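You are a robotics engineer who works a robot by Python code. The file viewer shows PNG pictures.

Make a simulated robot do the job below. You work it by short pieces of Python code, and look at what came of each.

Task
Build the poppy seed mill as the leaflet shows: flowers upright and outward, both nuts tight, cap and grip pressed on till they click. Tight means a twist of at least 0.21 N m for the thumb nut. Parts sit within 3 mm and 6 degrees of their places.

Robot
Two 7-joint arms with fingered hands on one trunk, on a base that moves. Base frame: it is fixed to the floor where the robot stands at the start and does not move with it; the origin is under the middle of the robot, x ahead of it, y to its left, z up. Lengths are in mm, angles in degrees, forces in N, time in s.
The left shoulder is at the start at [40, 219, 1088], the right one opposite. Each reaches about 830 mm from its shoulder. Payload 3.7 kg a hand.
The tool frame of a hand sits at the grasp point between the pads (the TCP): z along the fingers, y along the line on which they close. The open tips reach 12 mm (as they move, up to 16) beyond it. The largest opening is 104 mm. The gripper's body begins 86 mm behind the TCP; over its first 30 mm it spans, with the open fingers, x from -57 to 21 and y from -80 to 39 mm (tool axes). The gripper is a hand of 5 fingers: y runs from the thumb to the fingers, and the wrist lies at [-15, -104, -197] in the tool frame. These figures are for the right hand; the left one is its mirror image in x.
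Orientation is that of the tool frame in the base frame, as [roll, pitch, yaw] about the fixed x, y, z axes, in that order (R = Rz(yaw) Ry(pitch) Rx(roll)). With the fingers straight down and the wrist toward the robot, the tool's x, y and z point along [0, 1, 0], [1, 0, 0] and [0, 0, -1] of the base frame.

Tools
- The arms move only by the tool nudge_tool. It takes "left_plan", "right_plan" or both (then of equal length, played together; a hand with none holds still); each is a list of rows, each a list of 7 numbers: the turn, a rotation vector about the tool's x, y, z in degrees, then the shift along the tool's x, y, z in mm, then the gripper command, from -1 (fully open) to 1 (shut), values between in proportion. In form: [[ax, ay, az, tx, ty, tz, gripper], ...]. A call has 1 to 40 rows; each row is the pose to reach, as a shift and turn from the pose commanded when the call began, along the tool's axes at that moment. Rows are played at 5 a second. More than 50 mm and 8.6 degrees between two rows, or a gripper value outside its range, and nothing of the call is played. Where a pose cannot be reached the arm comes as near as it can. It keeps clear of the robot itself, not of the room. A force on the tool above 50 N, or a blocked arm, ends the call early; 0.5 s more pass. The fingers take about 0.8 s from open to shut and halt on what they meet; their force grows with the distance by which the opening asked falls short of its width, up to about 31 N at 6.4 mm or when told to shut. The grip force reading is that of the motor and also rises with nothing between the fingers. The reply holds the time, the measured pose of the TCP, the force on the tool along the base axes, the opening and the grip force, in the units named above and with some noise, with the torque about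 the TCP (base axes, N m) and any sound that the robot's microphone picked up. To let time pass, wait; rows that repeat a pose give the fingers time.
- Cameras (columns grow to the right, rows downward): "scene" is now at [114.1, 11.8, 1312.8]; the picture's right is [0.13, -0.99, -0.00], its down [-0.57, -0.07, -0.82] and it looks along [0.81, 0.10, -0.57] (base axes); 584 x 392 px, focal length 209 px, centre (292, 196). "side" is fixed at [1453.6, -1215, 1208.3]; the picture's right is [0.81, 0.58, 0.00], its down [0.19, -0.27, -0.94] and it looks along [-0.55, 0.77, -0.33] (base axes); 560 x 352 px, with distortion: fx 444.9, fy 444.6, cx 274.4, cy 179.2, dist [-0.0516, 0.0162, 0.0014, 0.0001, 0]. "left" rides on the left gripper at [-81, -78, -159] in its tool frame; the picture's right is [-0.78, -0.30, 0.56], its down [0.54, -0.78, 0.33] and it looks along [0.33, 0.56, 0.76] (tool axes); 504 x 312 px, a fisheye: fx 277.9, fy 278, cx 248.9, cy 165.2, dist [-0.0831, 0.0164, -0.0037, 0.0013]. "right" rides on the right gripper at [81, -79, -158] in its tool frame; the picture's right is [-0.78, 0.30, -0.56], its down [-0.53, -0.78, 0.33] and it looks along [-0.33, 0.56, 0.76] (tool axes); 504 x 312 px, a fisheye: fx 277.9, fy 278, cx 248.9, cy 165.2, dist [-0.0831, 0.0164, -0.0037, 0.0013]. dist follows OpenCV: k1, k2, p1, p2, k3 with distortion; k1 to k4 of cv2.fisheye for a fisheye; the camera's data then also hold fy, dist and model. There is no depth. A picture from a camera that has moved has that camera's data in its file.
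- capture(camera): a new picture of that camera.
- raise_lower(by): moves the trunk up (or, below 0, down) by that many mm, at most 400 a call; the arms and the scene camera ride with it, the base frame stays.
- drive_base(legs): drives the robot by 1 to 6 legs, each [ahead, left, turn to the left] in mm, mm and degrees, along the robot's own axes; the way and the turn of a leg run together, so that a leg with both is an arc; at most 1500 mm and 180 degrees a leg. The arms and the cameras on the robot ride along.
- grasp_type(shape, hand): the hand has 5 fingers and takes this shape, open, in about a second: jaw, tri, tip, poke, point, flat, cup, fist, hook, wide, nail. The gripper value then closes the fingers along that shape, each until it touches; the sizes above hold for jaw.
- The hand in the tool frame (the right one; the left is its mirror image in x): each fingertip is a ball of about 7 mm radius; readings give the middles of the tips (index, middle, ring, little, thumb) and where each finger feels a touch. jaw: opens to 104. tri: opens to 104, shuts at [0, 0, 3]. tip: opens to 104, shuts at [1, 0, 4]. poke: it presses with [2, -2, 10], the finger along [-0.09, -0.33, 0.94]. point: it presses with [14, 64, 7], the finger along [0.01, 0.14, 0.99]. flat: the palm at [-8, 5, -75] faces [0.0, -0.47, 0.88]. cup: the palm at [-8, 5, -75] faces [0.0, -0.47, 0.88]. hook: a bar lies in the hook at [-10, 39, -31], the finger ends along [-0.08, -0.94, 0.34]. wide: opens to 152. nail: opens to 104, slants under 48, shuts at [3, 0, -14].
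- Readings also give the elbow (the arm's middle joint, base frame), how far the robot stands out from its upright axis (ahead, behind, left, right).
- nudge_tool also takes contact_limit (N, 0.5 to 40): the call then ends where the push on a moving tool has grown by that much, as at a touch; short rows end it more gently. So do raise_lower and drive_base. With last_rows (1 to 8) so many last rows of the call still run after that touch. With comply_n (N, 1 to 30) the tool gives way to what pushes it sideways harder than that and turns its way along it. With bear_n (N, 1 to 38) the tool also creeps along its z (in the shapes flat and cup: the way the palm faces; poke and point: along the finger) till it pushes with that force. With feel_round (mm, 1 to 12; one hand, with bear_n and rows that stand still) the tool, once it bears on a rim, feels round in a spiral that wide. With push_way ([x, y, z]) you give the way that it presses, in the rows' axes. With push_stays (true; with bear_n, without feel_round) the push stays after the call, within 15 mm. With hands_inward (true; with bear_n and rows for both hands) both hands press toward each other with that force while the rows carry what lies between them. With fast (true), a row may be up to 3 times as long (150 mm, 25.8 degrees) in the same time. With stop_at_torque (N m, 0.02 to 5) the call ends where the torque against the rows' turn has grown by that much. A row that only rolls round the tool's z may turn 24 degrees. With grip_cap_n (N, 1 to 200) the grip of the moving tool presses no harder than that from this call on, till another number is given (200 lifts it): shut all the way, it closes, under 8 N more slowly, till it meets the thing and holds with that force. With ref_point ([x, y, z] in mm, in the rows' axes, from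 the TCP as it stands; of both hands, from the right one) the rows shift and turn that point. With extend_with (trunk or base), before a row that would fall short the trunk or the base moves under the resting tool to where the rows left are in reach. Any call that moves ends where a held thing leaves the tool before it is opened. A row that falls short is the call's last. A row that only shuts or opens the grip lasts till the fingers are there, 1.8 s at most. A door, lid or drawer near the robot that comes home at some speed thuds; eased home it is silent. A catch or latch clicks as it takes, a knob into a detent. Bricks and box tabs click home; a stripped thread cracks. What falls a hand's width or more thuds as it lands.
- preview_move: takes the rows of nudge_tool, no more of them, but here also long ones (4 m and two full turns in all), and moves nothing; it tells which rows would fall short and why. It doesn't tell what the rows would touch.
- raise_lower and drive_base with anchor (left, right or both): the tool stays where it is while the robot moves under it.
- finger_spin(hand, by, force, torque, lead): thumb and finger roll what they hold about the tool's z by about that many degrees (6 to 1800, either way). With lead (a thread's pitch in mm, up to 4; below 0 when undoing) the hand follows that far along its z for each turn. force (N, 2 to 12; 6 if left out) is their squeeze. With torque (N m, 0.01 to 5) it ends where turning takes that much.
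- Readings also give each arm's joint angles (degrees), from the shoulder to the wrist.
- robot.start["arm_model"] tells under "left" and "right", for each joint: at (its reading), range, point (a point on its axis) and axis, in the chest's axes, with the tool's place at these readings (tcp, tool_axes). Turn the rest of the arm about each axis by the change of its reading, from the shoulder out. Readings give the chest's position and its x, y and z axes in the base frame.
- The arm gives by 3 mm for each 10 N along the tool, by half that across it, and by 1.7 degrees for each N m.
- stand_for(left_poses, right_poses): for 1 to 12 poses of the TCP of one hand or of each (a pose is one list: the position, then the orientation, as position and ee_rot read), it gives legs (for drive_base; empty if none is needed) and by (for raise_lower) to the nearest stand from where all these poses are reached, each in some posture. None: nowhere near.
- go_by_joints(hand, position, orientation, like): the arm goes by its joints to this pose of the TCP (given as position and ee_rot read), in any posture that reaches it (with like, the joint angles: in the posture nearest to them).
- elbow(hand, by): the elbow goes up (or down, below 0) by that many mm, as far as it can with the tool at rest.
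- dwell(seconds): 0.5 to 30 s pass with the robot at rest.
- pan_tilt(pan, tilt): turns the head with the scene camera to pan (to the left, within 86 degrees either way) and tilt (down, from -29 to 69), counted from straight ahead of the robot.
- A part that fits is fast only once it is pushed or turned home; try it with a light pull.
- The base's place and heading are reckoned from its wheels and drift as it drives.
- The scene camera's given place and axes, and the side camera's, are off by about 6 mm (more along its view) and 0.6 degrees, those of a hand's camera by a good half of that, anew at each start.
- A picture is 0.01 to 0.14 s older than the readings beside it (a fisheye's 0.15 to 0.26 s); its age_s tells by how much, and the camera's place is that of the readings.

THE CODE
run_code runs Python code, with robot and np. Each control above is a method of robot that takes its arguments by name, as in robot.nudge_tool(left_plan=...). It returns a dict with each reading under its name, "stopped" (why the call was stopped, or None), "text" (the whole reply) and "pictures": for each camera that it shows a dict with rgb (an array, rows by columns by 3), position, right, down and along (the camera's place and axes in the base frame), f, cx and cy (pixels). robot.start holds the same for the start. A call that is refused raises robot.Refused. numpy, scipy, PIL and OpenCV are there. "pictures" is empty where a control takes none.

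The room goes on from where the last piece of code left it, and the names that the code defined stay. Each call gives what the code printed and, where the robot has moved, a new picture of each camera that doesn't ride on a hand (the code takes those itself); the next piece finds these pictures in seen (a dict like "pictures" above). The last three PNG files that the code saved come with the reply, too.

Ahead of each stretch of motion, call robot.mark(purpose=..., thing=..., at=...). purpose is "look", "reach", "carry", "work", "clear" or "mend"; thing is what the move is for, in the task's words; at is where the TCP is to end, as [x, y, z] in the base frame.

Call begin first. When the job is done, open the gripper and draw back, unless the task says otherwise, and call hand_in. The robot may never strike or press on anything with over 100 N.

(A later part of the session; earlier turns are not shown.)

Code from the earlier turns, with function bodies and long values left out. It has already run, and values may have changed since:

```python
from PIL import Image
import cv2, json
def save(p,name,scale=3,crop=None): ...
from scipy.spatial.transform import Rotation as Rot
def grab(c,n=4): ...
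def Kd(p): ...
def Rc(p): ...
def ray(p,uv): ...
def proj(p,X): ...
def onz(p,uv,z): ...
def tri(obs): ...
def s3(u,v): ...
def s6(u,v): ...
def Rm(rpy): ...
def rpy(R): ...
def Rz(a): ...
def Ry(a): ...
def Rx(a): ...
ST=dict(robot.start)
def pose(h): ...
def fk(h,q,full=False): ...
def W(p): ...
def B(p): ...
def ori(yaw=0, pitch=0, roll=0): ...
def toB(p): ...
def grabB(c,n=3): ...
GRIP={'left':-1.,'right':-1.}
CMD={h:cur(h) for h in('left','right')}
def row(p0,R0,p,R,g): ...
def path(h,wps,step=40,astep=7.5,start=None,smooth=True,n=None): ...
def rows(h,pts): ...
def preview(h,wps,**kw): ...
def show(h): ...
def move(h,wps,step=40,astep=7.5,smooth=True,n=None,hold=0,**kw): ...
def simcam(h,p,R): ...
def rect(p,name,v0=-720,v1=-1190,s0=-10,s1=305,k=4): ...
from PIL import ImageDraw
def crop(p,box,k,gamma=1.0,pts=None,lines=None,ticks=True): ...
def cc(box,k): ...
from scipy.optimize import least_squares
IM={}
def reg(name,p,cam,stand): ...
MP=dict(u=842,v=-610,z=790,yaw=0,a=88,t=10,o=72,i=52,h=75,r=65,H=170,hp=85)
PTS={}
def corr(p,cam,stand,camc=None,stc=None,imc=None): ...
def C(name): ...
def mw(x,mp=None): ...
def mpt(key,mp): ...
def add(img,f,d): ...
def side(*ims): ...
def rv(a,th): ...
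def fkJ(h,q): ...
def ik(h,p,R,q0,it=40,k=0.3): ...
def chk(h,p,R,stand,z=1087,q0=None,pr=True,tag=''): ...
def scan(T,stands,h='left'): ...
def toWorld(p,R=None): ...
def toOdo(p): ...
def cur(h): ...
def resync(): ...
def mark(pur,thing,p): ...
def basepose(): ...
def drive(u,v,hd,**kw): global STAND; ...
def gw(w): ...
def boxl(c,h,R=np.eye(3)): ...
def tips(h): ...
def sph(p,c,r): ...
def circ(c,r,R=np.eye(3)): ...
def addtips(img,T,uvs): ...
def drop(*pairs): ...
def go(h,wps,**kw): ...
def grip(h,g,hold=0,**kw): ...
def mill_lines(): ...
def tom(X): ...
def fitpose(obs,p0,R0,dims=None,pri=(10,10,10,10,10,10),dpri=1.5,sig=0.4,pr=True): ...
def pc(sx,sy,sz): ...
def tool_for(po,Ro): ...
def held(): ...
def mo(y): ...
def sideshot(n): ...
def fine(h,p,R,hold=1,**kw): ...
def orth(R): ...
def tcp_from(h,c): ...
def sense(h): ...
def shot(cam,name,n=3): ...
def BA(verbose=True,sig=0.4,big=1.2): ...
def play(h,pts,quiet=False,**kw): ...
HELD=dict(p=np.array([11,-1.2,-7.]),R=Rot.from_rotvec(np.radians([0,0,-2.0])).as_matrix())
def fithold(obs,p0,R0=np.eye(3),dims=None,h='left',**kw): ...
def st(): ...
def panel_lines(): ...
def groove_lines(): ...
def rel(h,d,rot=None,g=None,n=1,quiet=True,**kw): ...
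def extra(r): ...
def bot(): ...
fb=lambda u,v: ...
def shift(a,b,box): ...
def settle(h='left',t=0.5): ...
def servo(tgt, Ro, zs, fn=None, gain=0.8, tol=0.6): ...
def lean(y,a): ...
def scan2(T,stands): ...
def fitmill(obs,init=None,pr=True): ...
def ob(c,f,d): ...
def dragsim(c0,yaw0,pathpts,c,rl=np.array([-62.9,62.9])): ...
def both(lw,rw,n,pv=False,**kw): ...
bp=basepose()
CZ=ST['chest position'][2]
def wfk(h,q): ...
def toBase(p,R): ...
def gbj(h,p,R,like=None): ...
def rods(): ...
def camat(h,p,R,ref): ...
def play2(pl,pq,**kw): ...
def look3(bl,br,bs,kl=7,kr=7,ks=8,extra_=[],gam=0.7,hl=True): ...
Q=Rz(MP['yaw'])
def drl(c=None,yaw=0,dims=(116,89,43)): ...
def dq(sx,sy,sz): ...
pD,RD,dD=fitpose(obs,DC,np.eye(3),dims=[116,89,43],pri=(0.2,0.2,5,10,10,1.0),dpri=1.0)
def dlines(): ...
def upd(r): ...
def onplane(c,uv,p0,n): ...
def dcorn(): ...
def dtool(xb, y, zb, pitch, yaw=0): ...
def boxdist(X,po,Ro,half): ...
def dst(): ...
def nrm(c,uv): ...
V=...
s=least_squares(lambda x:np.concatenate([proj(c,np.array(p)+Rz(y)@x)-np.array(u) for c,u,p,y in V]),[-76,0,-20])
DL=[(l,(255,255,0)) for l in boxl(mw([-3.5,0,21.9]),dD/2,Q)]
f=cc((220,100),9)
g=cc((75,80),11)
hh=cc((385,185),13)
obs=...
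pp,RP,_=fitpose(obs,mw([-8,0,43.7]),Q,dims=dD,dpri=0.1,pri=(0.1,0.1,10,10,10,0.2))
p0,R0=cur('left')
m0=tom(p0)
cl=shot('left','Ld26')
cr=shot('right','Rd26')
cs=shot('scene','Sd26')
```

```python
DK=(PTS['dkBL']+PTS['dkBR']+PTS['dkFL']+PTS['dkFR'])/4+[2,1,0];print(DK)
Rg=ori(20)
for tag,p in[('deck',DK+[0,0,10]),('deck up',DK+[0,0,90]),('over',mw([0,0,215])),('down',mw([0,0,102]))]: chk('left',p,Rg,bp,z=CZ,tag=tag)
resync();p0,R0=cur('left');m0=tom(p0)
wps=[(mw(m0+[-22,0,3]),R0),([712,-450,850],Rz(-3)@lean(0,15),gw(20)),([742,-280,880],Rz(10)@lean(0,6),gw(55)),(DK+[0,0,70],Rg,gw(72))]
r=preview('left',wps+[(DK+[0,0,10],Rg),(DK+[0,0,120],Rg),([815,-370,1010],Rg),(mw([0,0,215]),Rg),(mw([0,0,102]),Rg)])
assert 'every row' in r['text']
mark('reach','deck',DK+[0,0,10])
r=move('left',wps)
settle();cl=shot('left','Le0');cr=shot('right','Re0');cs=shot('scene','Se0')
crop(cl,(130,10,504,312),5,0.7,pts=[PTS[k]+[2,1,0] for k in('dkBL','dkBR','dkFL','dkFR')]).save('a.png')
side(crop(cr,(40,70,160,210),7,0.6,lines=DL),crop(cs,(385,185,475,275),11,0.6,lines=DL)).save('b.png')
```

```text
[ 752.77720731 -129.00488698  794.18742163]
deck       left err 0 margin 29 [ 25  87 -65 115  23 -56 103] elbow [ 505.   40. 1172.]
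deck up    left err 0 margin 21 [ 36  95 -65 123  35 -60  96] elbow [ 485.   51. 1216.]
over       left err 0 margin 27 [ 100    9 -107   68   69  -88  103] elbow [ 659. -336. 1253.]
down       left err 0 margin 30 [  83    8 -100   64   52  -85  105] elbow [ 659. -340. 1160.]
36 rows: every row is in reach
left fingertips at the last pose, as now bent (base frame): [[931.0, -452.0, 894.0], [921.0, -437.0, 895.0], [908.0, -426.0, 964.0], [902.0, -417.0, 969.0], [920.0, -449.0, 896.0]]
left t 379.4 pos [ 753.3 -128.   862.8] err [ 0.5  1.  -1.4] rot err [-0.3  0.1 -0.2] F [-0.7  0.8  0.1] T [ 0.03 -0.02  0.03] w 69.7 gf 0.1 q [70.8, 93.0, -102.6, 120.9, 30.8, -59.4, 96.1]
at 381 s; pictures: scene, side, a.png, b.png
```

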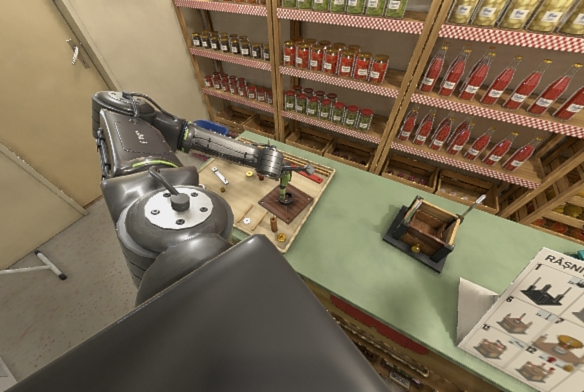

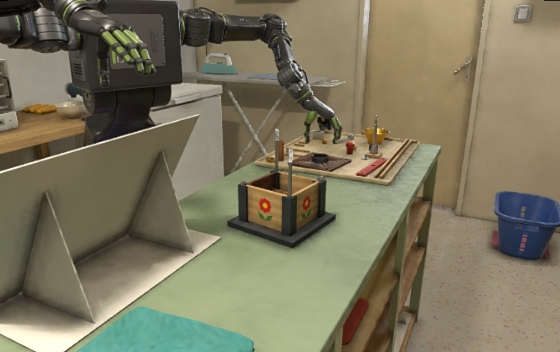

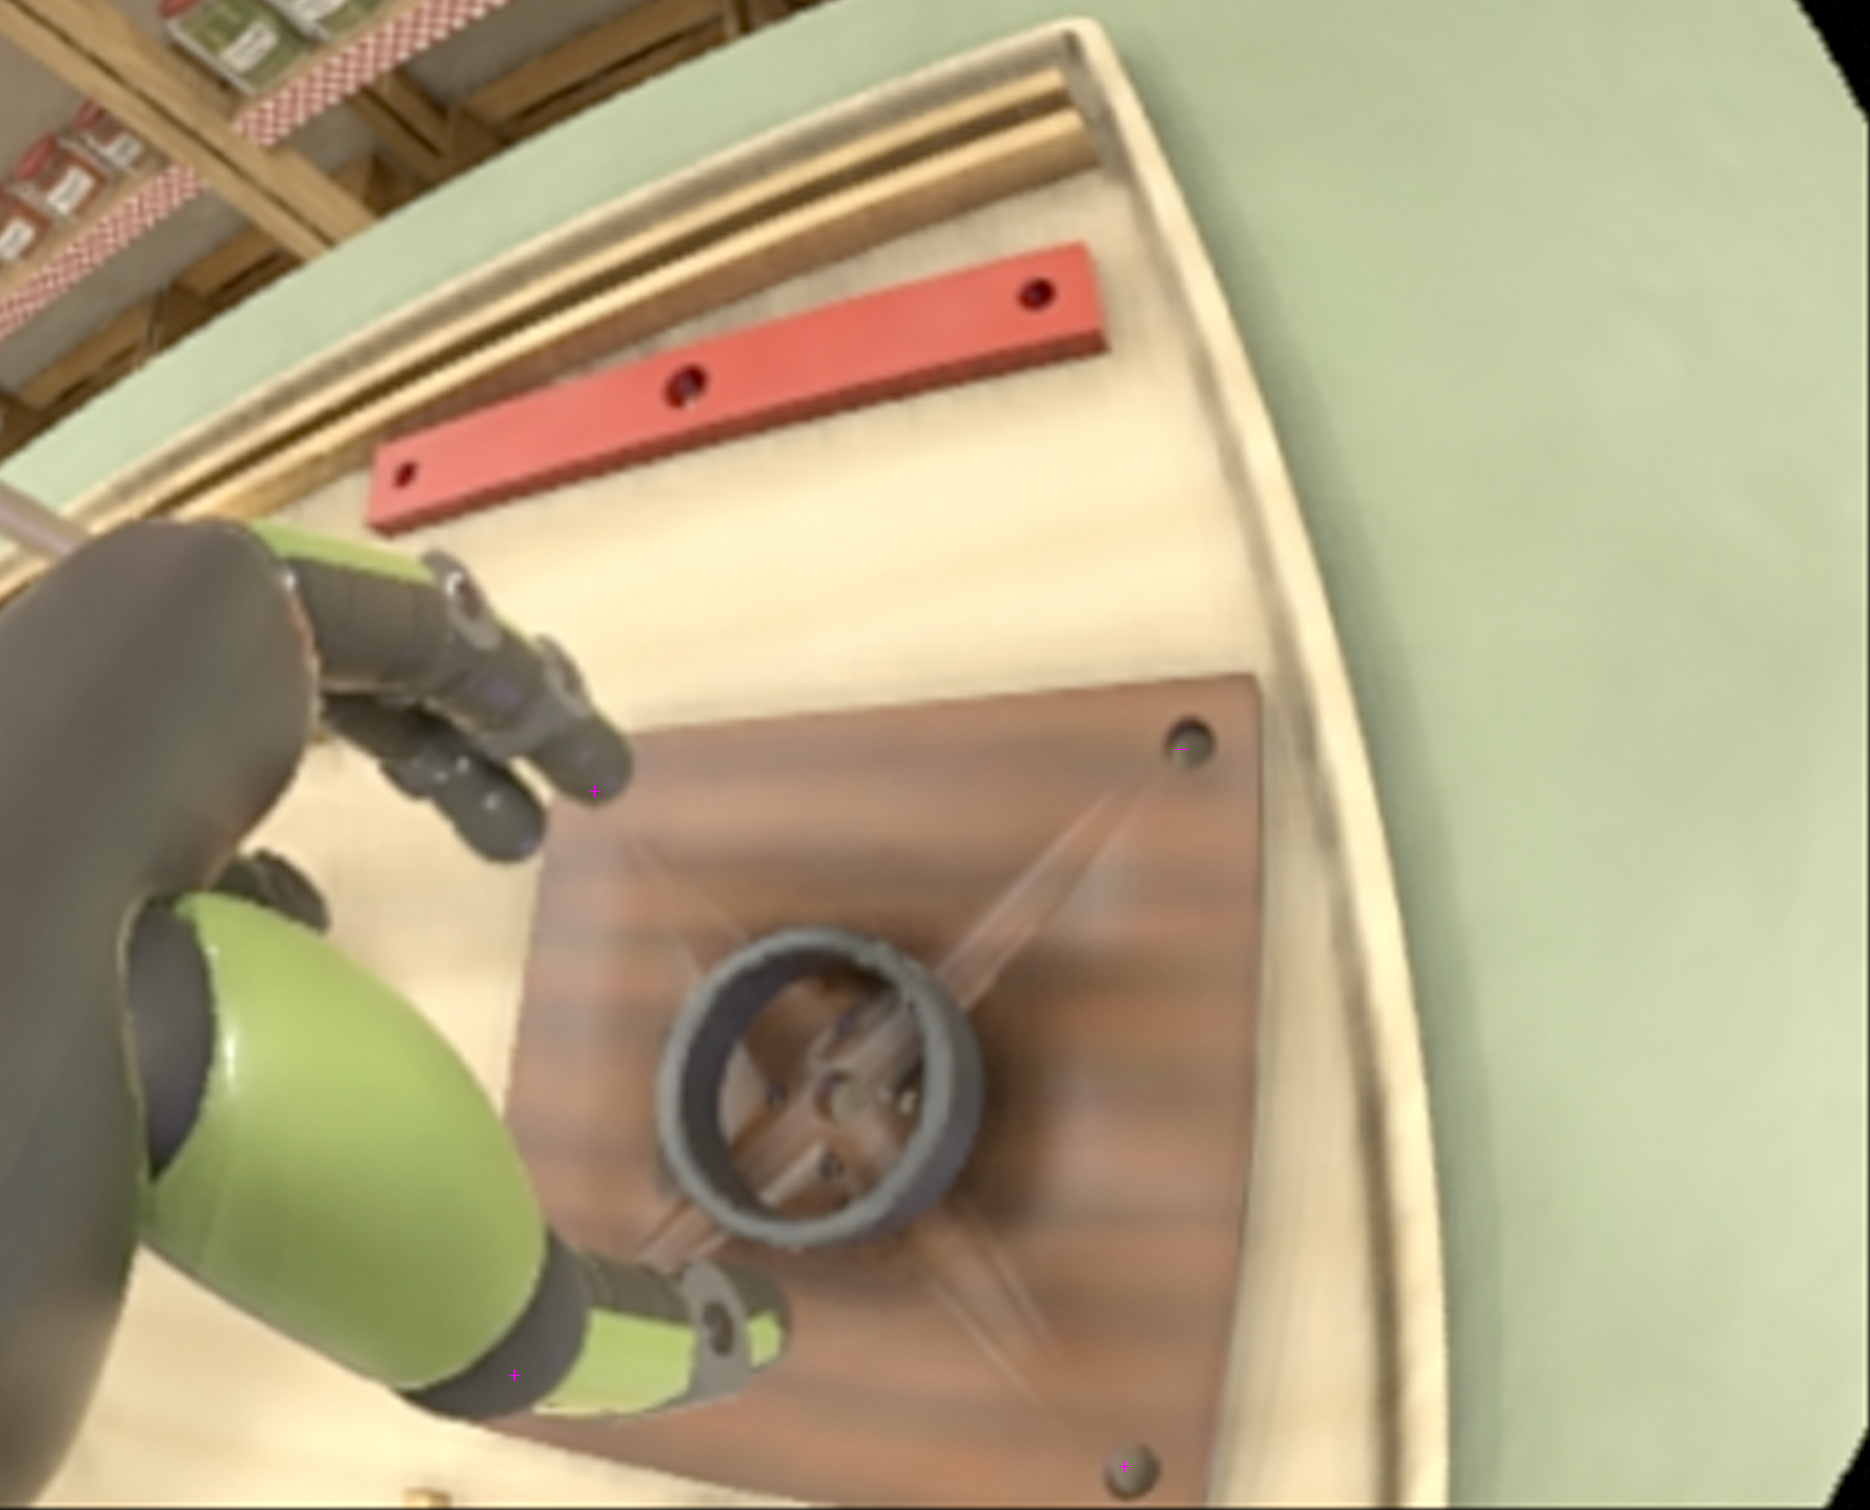

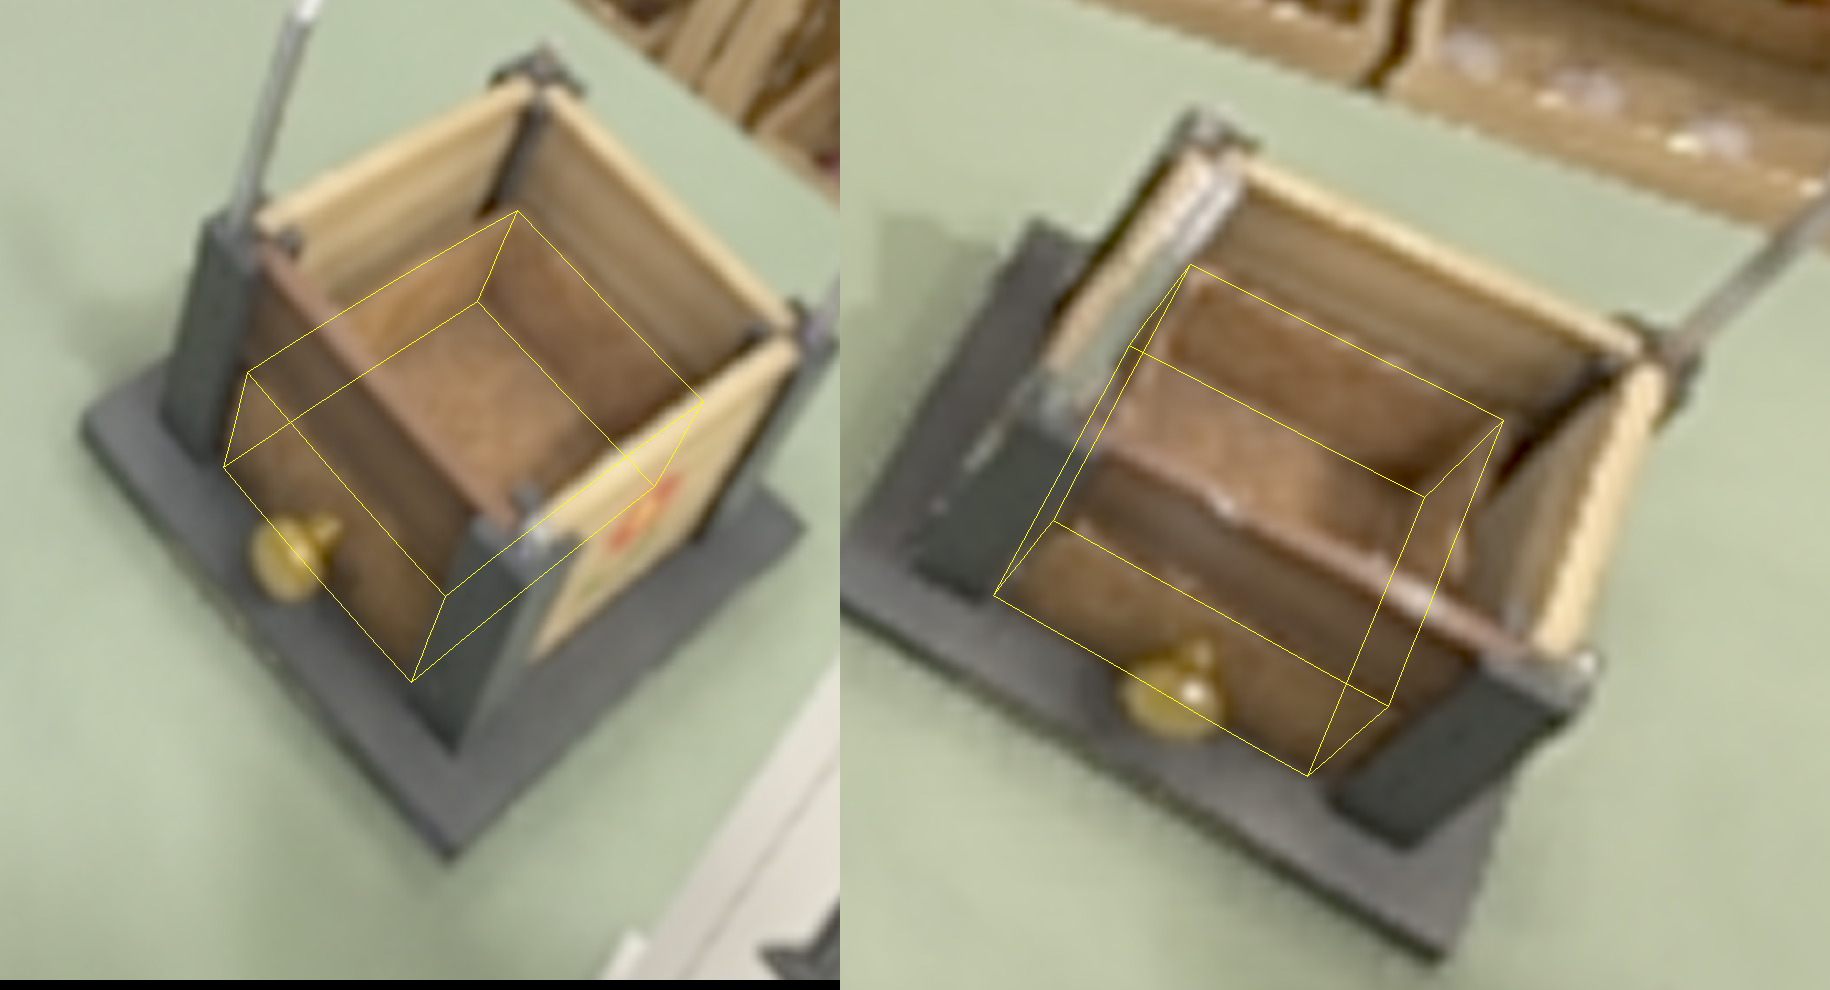

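```python
from scipy.ndimage import map_coordinates,gaussian_filter1d
def samp(c,X,order=3):
    uv=proj(c,X.reshape(-1,3));a=np.asarray(c['rgb']).astype(np.float32)
    return np.stack([map_coordinates(a[...,i],[uv[:,1],uv[:,0]],order=order,mode='nearest') for i in range(3)],-1).reshape(*X.shape[:-1],3)
def ortho(c,P0,half,k,R=np.eye(3),gam=0.7,circles=(),grid=5):
    hx,hy=(half,half) if np.isscalar(half) else half
    xs=np.arange(hx,-hx,-1/k);ys=np.arange(hy,-hy,-1/k);X,Y=np.meshgrid(xs,ys,indexing='ij')
    P=np.array(P0,float)+np.stack([X,Y,0*X],-1)@R.T
    uv=proj(c,P.reshape(-1,3)).reshape(*X.shape,2).astype(np.float32)
    a=cv2.remap(np.asarray(c['rgb']).astype(np.float32),uv[...,0],uv[...,1],cv2.INTER_CUBIC)
    im=Image.fromarray((np.clip(a/255,0,1)**gam*255).astype(np.uint8));d=ImageDraw.Draw(im)
    for t in np.arange(-(hx//grid)*grid,hx+.1,grid): d.line([(0,(hx-t)*k),(8,(hx-t)*k)],fill='red');d.text((10,(hx-t)*k-5),'%g'%t,fill='red')
    for t in np.arange(-(hy//grid)*grid,hy+.1,grid): d.line([((hy-t)*k,0),((hy-t)*k,8)],fill='red');d.text(((hy-t)*k-5,10),'%g'%t,fill='red')
    for (x,y,r) in circles:
        d.ellipse([(hy-y-r)*k,(hx-x-r)*k,(hy-y+r)*k,(hx-x+r)*k],outline=(0,255,255))
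    return im
def circfit(c,P0,r0,dr=2.0,R=np.eye(3),arc=(0,360),sign=0,n=48,it=3,fixr=None,pr=True,ch=None):
    """edge of a circle in the plane (P0,R); sign +1: brighter outside"""
    x=np.array([0,0,r0],float)
    for k in range(it):
        th=np.radians(np.linspace(arc[0],arc[1],n,endpoint=False));rs=np.arange(-dr,dr+.01,0.1)+x[2]
        loc=np.stack([x[0]+np.outer(np.cos(th),rs),x[1]+np.outer(np.sin(th),rs),np.zeros((n,len(rs)))],-1)
        a=samp(c,np.array(P0,float)+loc@R.T)
        g=gaussian_filter1d(a,2,axis=1,order=1)
        m=np.linalg.norm(g,axis=-1) if sign==0 else sign*(g.sum(-1) if ch is None else g@np.array(ch,float))
        j=m.argmax(1);E=loc[np.arange(n),j,:2];w=m.max(1);w=np.clip(w/np.median(w),0,1)*((j>0)&(j<len(rs)-1))
        s=least_squares(lambda x:w*(np.hypot(E[:,0]-x[0],E[:,1]-x[1])-(x[2] if fixr is None else fixr)),x,loss='soft_l1',f_scale=0.25);x=s.x
        if fixr is not None: x[2]=fixr
    P=np.array(P0,float)+R@[x[0],x[1],0]
    if pr: print('circle',P.round(2),'r %.2f'%x[2],'rms %.2f'%np.sqrt(np.mean(s.fun**2)))
    return P,x[2]
f=cc((130,10),5);zt=794.3
hBR,_=circfit(cl,onz(cl,f(1190,743),zt),4.2,1.5);hFR,_=circfit(cl,onz(cl,f(1131,1470),zt),4.2,1.5)
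print(np.linalg.norm(hBR-hFR),np.degrees(np.arctan2(*(hBR-hFR)[[1,0]])))
ex=(hBR-hFR)/np.linalg.norm(hBR-hFR);ey=np.cross([0,0,1],ex);Dc=(hBR+hFR)/2+ey*63;print('centre',Dc)
for z in(808,810,812): circfit(cl,[Dc[0],Dc[1],z],21.5,2,sign=1)
for k in('brL','brM','brR'): circfit(cl,PTS[k]+[2,1,0],4.5,2.5,sign=1)
side(ortho(cl,[Dc[0],Dc[1],810],36,12,circles=[(0,0,21.5),(0,0,25.5)]),ortho(cl,Dc,36,12,circles=[(0,0,5)])).save('a.png')
side(ortho(cl,hBR,16,25,circles=[(0,0,4.2)]),ortho(cl,hFR,16,25,circles=[(0,0,4.2)])).save('b.png')
```

```text
circle [ 802.98 -204.03  794.3 ] r 4.89 rms 0.15
circle [ 678.98 -180.62  794.3 ] r 4.99 rms 0.12
126.19204940694225 -10.687775340981933
centre [ 752.66591014 -130.41944959  794.3       ]
circle [ 753.55 -128.27  808.  ] r 24.43 rms 0.45
circle [ 753.13 -129.26  810.  ] r 24.20 rms 0.48
circle [ 752.73 -130.21  812.  ] r 23.98 rms 0.46
circle [935.31 -19.26 796.64] r 4.07 rms 0.30
circle [ 923.62 -108.01  796.62] r 6.06 rms 0.29
circle [ 911.62 -196.78  796.65] r 4.41 rms 0.15
at 381 s; pictures: a.png, b.png
```

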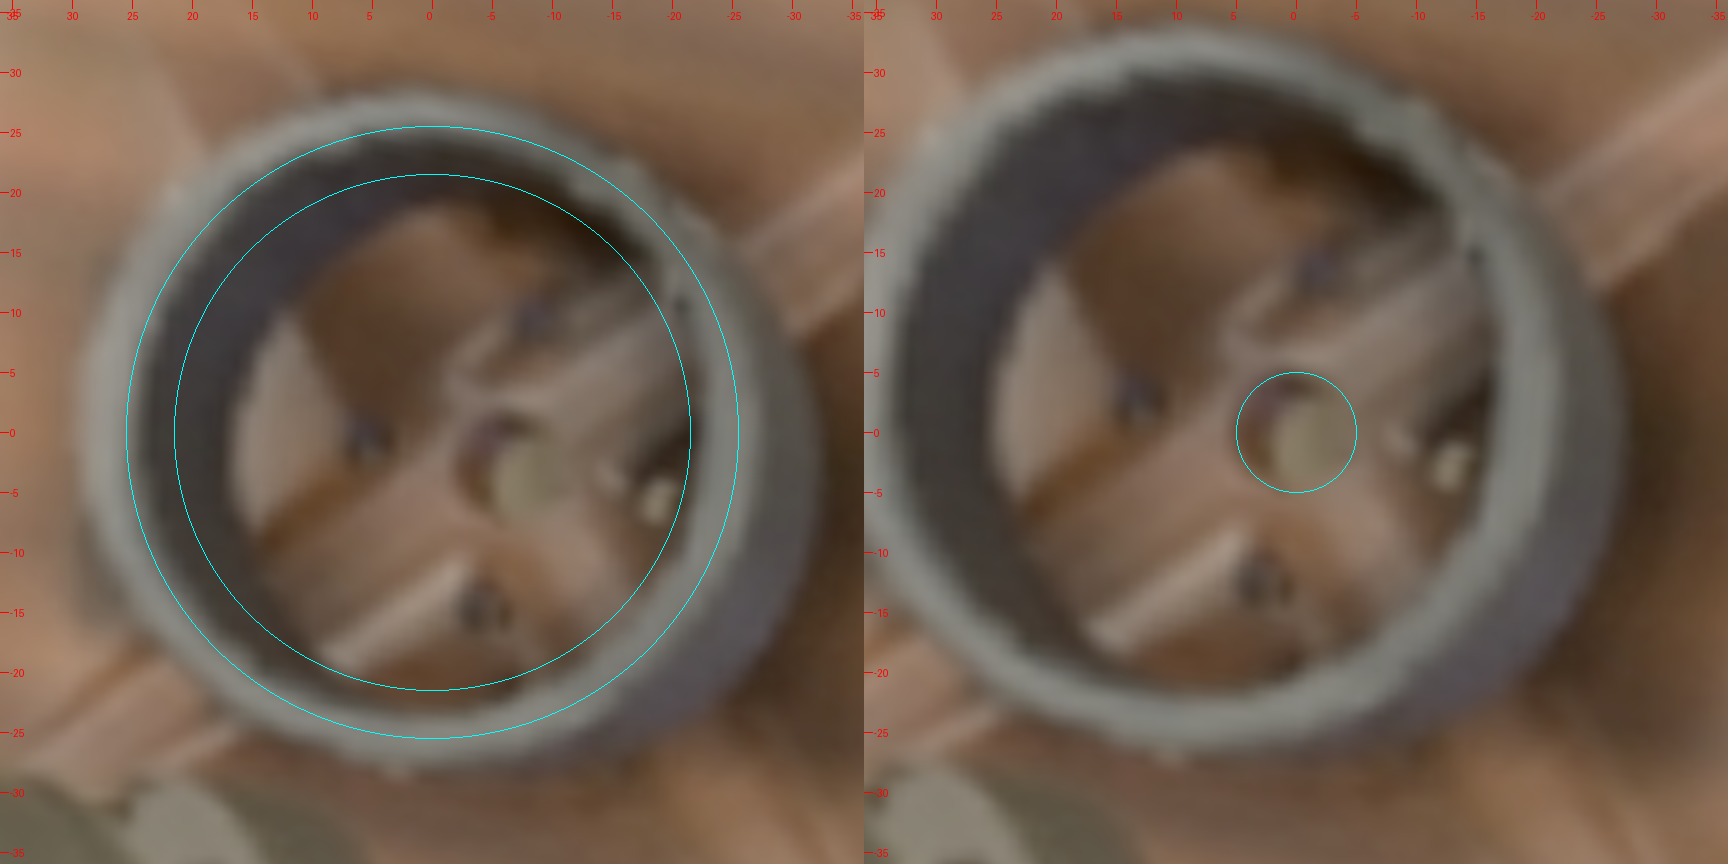

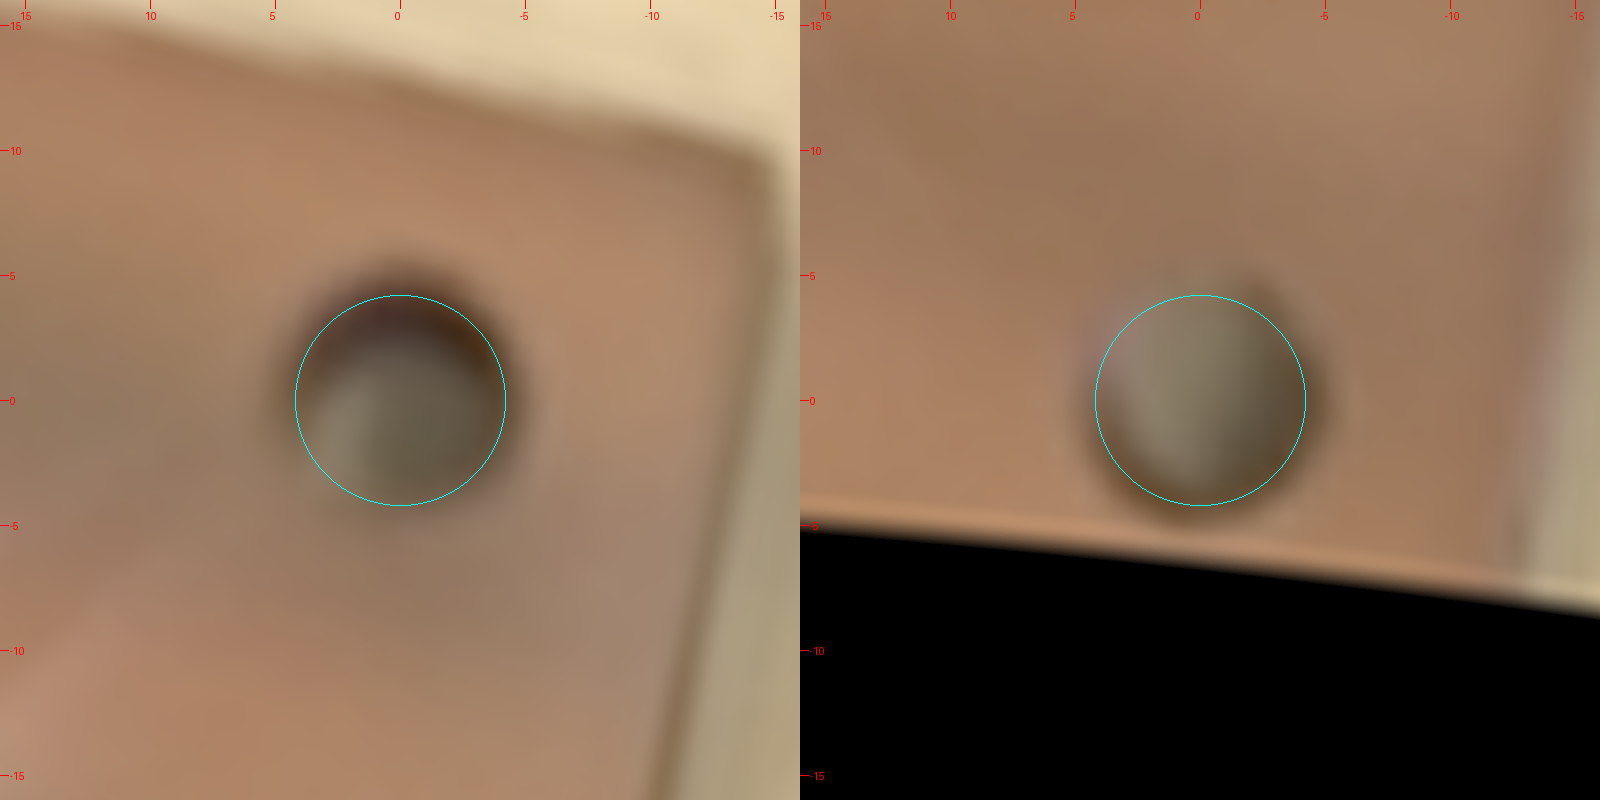

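```python
print(Dc, MP, CMD['left'][0], GRIP)
c=shot('left','Le1')
crop(c,(0,0,504,312),3,0.8,lines=[circ([Dc[0],Dc[1],811.7],28)]).save('a.png')
```

```text
[ 752.66591014 -130.41944959  794.3       ] {'u': np.float64(834.7891901258769), 'v': np.float64(-595.0420566273286), 'z': np.float64(795.774565085199), 'yaw': np.float64(-10.598269693796164), 'a': np.float64(88.81562886096322), 't': np.float64(12.325232207606657), 'o': np.float64(70.5033234873819), 'i': np.float64(48.71828058376176), 'h': np.float64(84.65415446321579), 'r': np.float64(62.9092184662489), 'H': np.float64(185.9322051872229), 'hp': np.float64(95.38700290403642)} [ 752.77720731 -129.00488698  864.18742163] {'left': -0.3846153846153846, 'right': -1.0}
at 383 s; pictures: a.png
```

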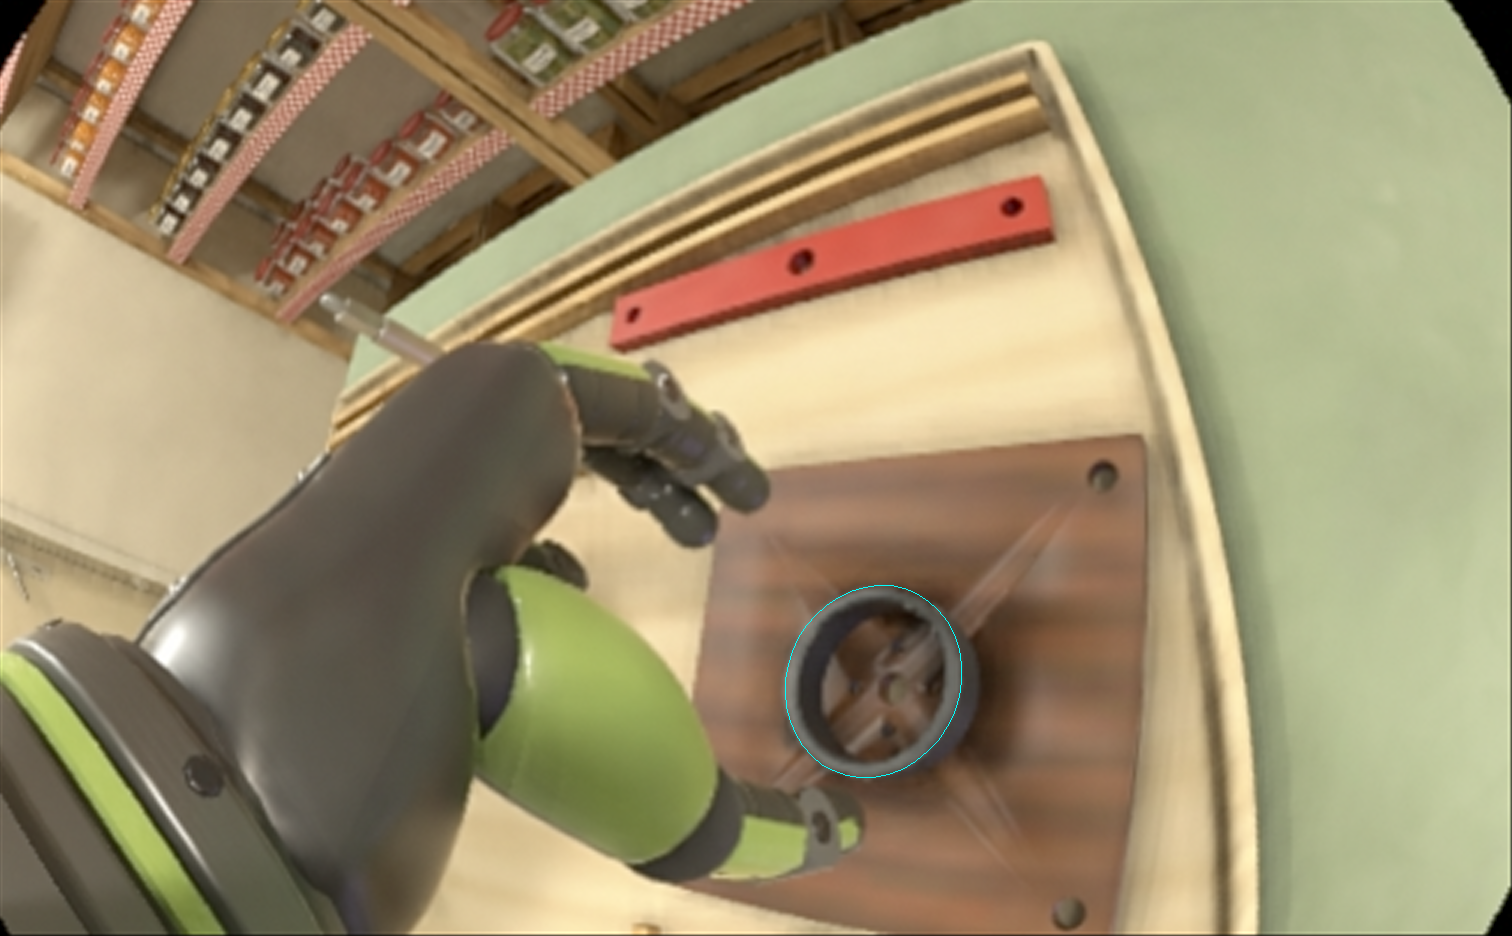

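```python
c=shot('left','Le1',8)
side(ortho(c,[Dc[0],Dc[1],811.7],40,10,gam=0.55,grid=10),ortho(c,[Dc[0],Dc[1],794.3],40,10,gam=0.55,grid=10)).save('a.png')
print(list(IM.keys()))
print(ST['left_fingertips'])
```

```text
['S0', 'L0', 'R0', 'D', 'S1', 'L1', 'R1', 'R2', 'R3', 'R4', 'S2', 'L2', 'L3', 'L4', 'L5', 'L6', 'D2', 'L7', 'D3', 'L8', 'L9', 'L9b', 'L10', 'L11', 'D4', 'tmp', 'L12', 'D5', 'L13', 'D6', 'L14', 'L15', 'D7', 'L16', 'D8', 'L17', 'D9', 'L18', 'L19', 'L20', 'D10', 'L21', 'D11', 'L22', 'D12', 'L23', 'L24', 'L25', 'D13', 'L26', 'R5', 'L27', 'D14', 'R6', 'Lk0', 'Rk0', 'Sk0', 'Dk0', 'Lk1', 'Dk1', 'Lk2', 'Dk2', 'Lk3', 'Dk3', 'Rk3', 'Sk3', 'Rk4', 'Rk5', 'Rk6', 'Dk6', 'Dk7', 'Sk7', 'Rk8', 'Dk8', 'Sk8', 'Lk9', 'Rk9', 'Dk9', 'Lk10', 'Rk10', 'Dk10', 'Lk11', 'Rk11', 'Dk11', 'Lk12', 'Rk12', 'Dk12', 'Lk13', 'Rk13', 'Dk13', 'Rk14', 'Ld0', 'Sd0', 'Dd0', 'Rk15', 'Ld1', 'Ld2', 'Dd2', 'Ld3', 'Ld4', 'Ld5', 'Ld6', 'Dd6', 'Ld7', 'Dd7', 'Ld8', 'Ld9', 'Dd9', 'Ld10', 'Ld11', 'Dd11', 'Ld12', 'Ld13', 'Dd13', 'Ld14', 'Ld15', 'Dd15', 'Ld16', 'Rd16', 'Dd16', 'Ld17', 'Rd17', 'Ld18', 'Rd18', 'Ld19', 'Rd19', 'Ld20', 'Rd20', 'Dd20', 'Ld21', 'Rd21', 'Ld22', 'Rd22', 'Dd22', 'Ld23', 'Rd23', 'Ld24', 'Rd24', 'Dd24', 'Sd24', 'Ld25', 'Rd25', 'Sd25', 'Ld26', 'Rd26', 'Sd26', 'Le0', 'Re0', 'Se0', 'Le1']
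[[-8.5, 42.0, 4.0], [9.4, 43.5, 4.4], [25.2, -6.8, -54.9], [35.5, -8.1, -62.4], [-0.1, -42.4, 3.5]]
at 386 s; pictures: a.png
```

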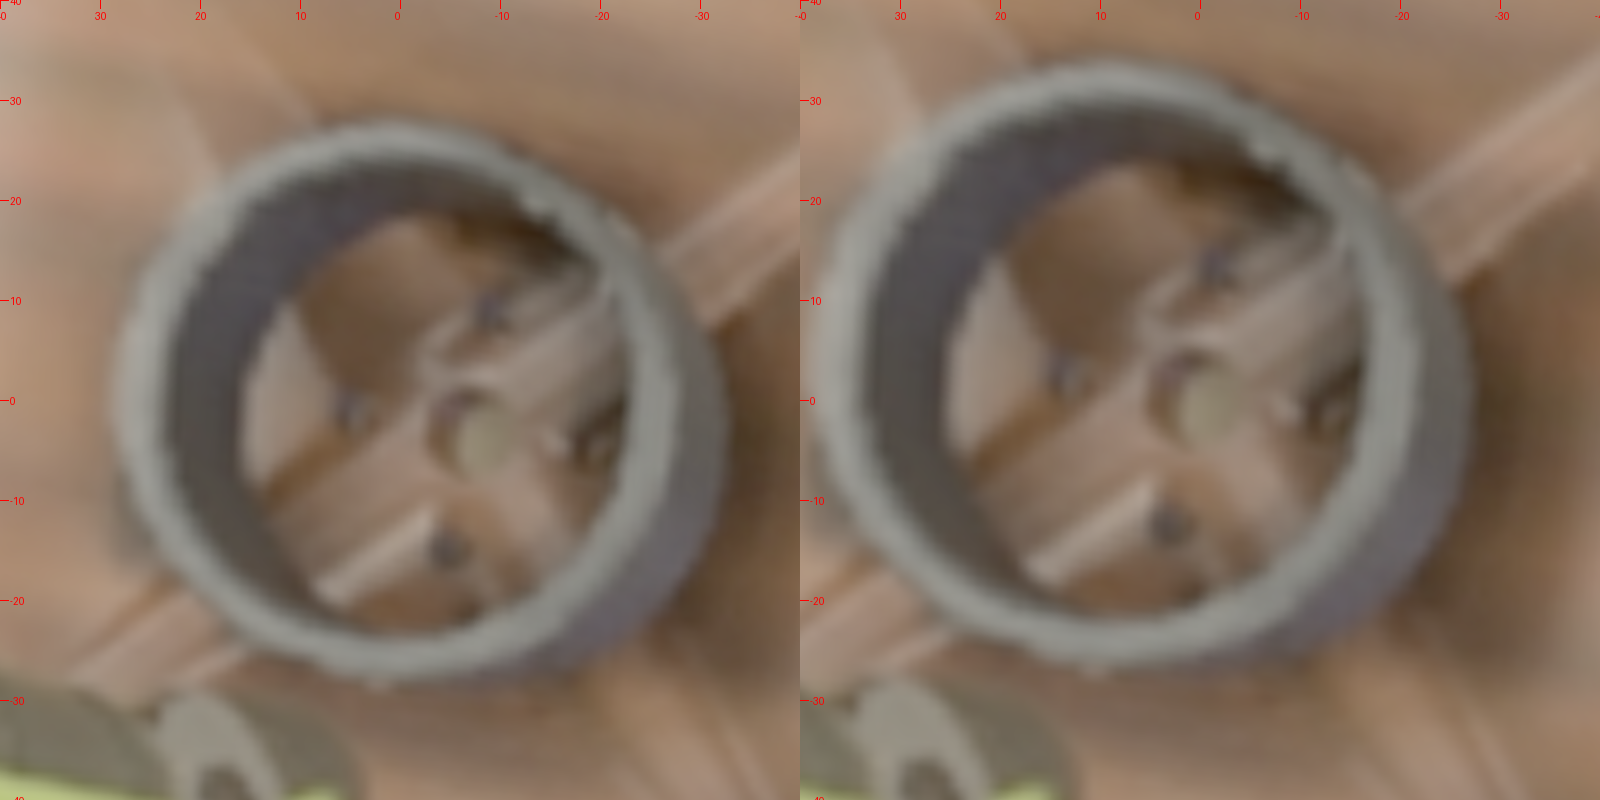

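```python
h='left'
mark('reach','deck',[Dc[0],Dc[1],807.5])
r=move(h,[([Dc[0],Dc[1]-0.5,822],ori(20))],step=25,quiet=True)
r=move(h,[([Dc[0],Dc[1]-0.5,807.5],ori(20))],step=8,contact_limit=3)
if not r['stopped']:
    r=grip(h,1,hold=1,grip_cap_n=12)
    print(ST['left_fingertips']);print([l for l in r['text'].split('\n') if 'touch' in l])
settle()
c=shot('left','Le2')
crop(c,(120,60,504,312),4,0.8,lines=[circ([Dc[0],Dc[1],811.7],28)]).save('a.png')
```

```text
left t 388.4 pos [ 754.  -131.9  806.2] err [ 1.3 -1.  -1.3] rot err [-0.2  0.  -0.2] F [0.5 0.8 1.1] T [0.   0.   0.01] w 69.7 gf 0.0 q [64.6, 86.2, -106.5, 114.7, 22.0, -55.4, 106.6]
left t 390.0 pos [ 753.8 -132.   806.1] err [ 1.1 -1.1 -1.4] rot err [-0.2  0.  -0.3] F [-0.1 -0.9  0.1] T [ 0.04 -0.01  0.02] w 48.1 gf 12.0 q [64.6, 86.2, -106.5, 114.7, 21.9, -55.4, 106.7]
[[-9.0, 30.7, 4.6], [8.8, 31.4, 3.3], [25.5, -6.8, -59.0], [35.7, -6.9, -64.8], [0.0, -31.6, 2.3]]
['left_touch: [[-6.3, 26.7, 4.2], [8.6, 27.1, 3.8], -, -, [1.6, -26.8, 2.6]]']
at 391 s; pictures: scene, side, a.png
```

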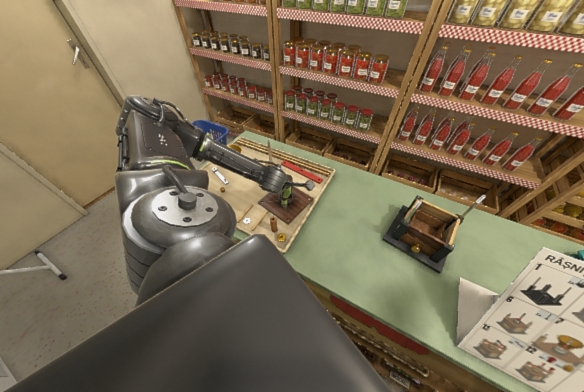

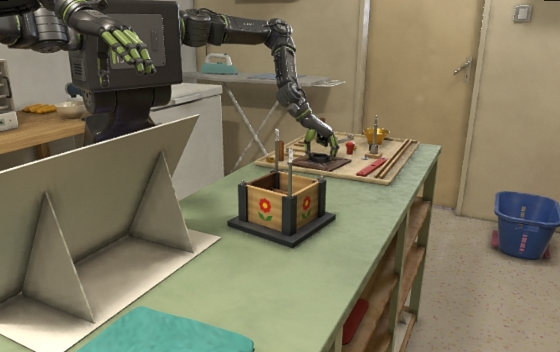

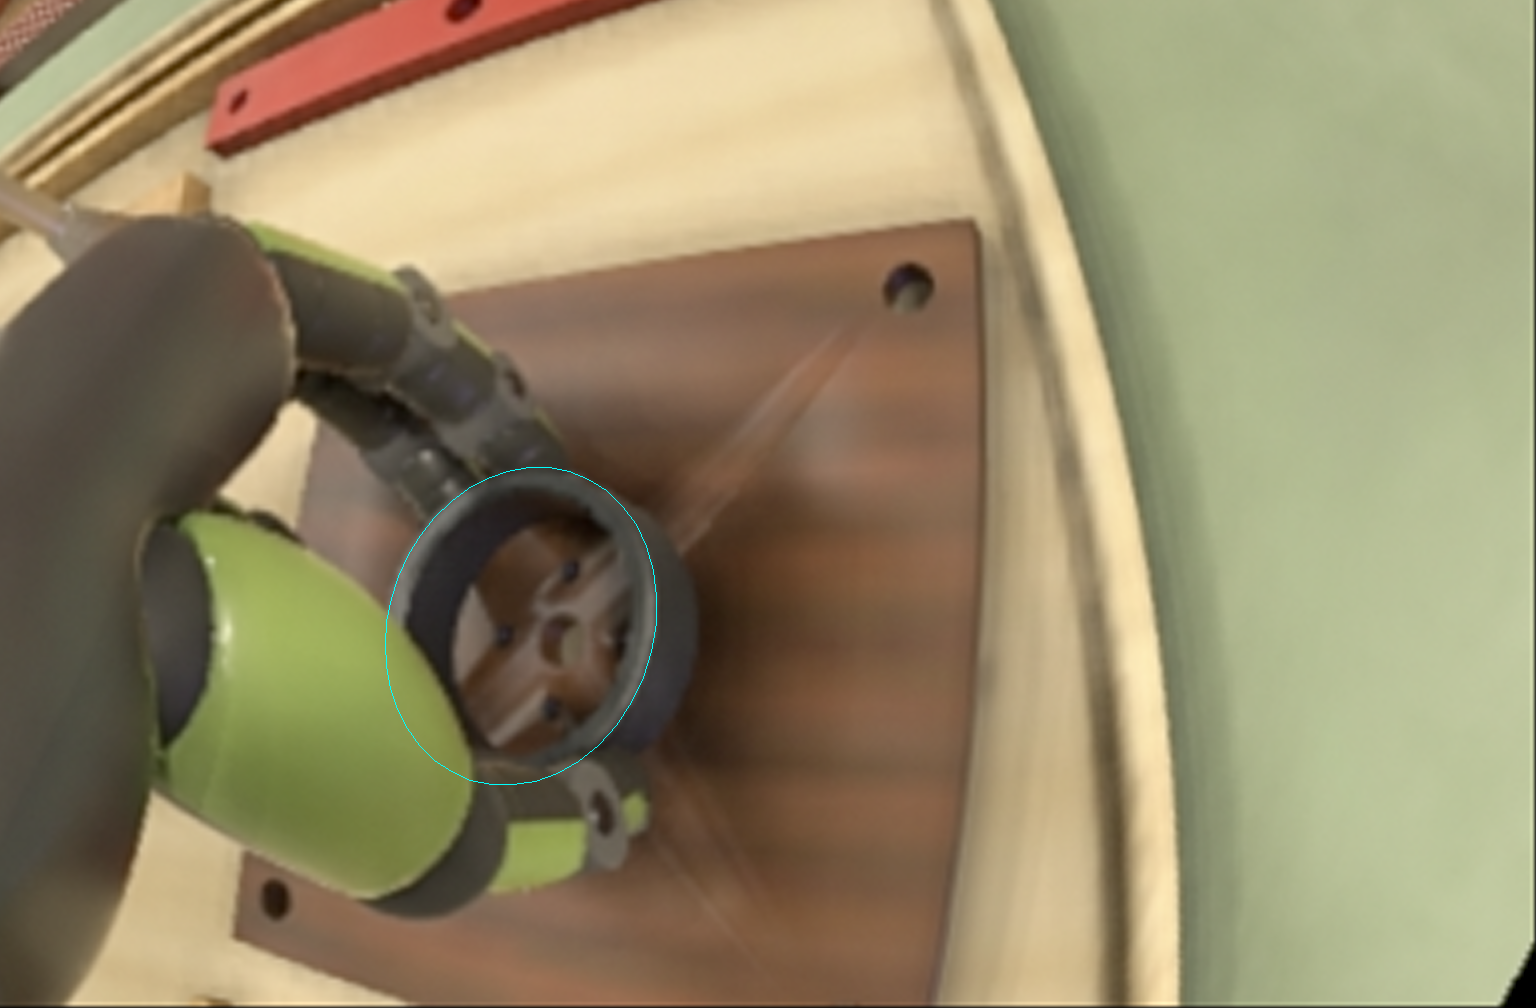

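```python
mark('carry','deck',mw([0,0,103]))
p,R=CMD[h]
r=move(h,[(p+[0,0,12],R)],step=6,quiet=True)
r=move(h,[(p+[0,0,110],R)],step=25)
r=settle(h,0.6);show(h)
print(ST['left_fingertips']);print([l for l in r['text'].split('\n') if 'touch' in l])
c=shot('left','Le3');d=sideshot('De3')
p,R=cur(h)
def deckl(po,Ro):
    L=boxl(po+Ro@[0,0,-3.25],[75,75,3.25],Ro)
    for sx in(-1,1):
        for sy in (-1,1): L.append(circ(po+Ro@[63*sx,63*sy,0],4.9,Ro))
    L.append(circ(po+Ro@[0,0,17.5],27.3,Ro));return L
p2,R2=IM['Le2']['tcp'] if False else (np.array([753.8,-132,806.1]),ori(20))
HELD.update(p=R2.T@(np.array([Dc[0],Dc[1],794.3])-p2),R=R2.T@Rz(-10.7))
crop(c,(120,60,504,312),4,0.8,lines=deckl(*held())).save('a.png')
crop(d,(260,60,420,180),8,0.8,lines=deckl(*held())).save('b.png')
```

```text
left t 393.5 pos [ 755.7 -131.1  916. ] err [ 3.1 -0.2 -1.5] rot err [-0.2  0.1 -0.3] F [ 0.1 -0.6 -1.8] T [-0.01  0.01  0.  ] w 46.7 gf 11.7 q [72.4, 96.6, -93.7, 125.1, 39.8, -65.2, 88.1]
left t 394.2 pos [ 755.6 -131.1  915.5] err [ 2.9 -0.2 -2. ] rot err [-0.2  0.1 -0.3] F [-0.3  0.5 -1.4] T [-0.01 -0.01 -0.02] w 46.7 gf 11.7 q [72.3, 96.6, -93.7, 125.1, 39.7, -65.1, 88.2]
[[-9.1, 29.7, 3.8], [8.8, 31.4, 3.3], [24.7, -4.5, -66.1], [36.8, -5.6, -71.5], [0.4, -31.9, 3.5]]
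['left_touch: [[-6.9, 26.0, 4.4], [8.0, 26.6, 4.8], -, -, [1.0, -26.9, 2.8]]']
at 395 s; pictures: scene, side, a.png, b.png
```

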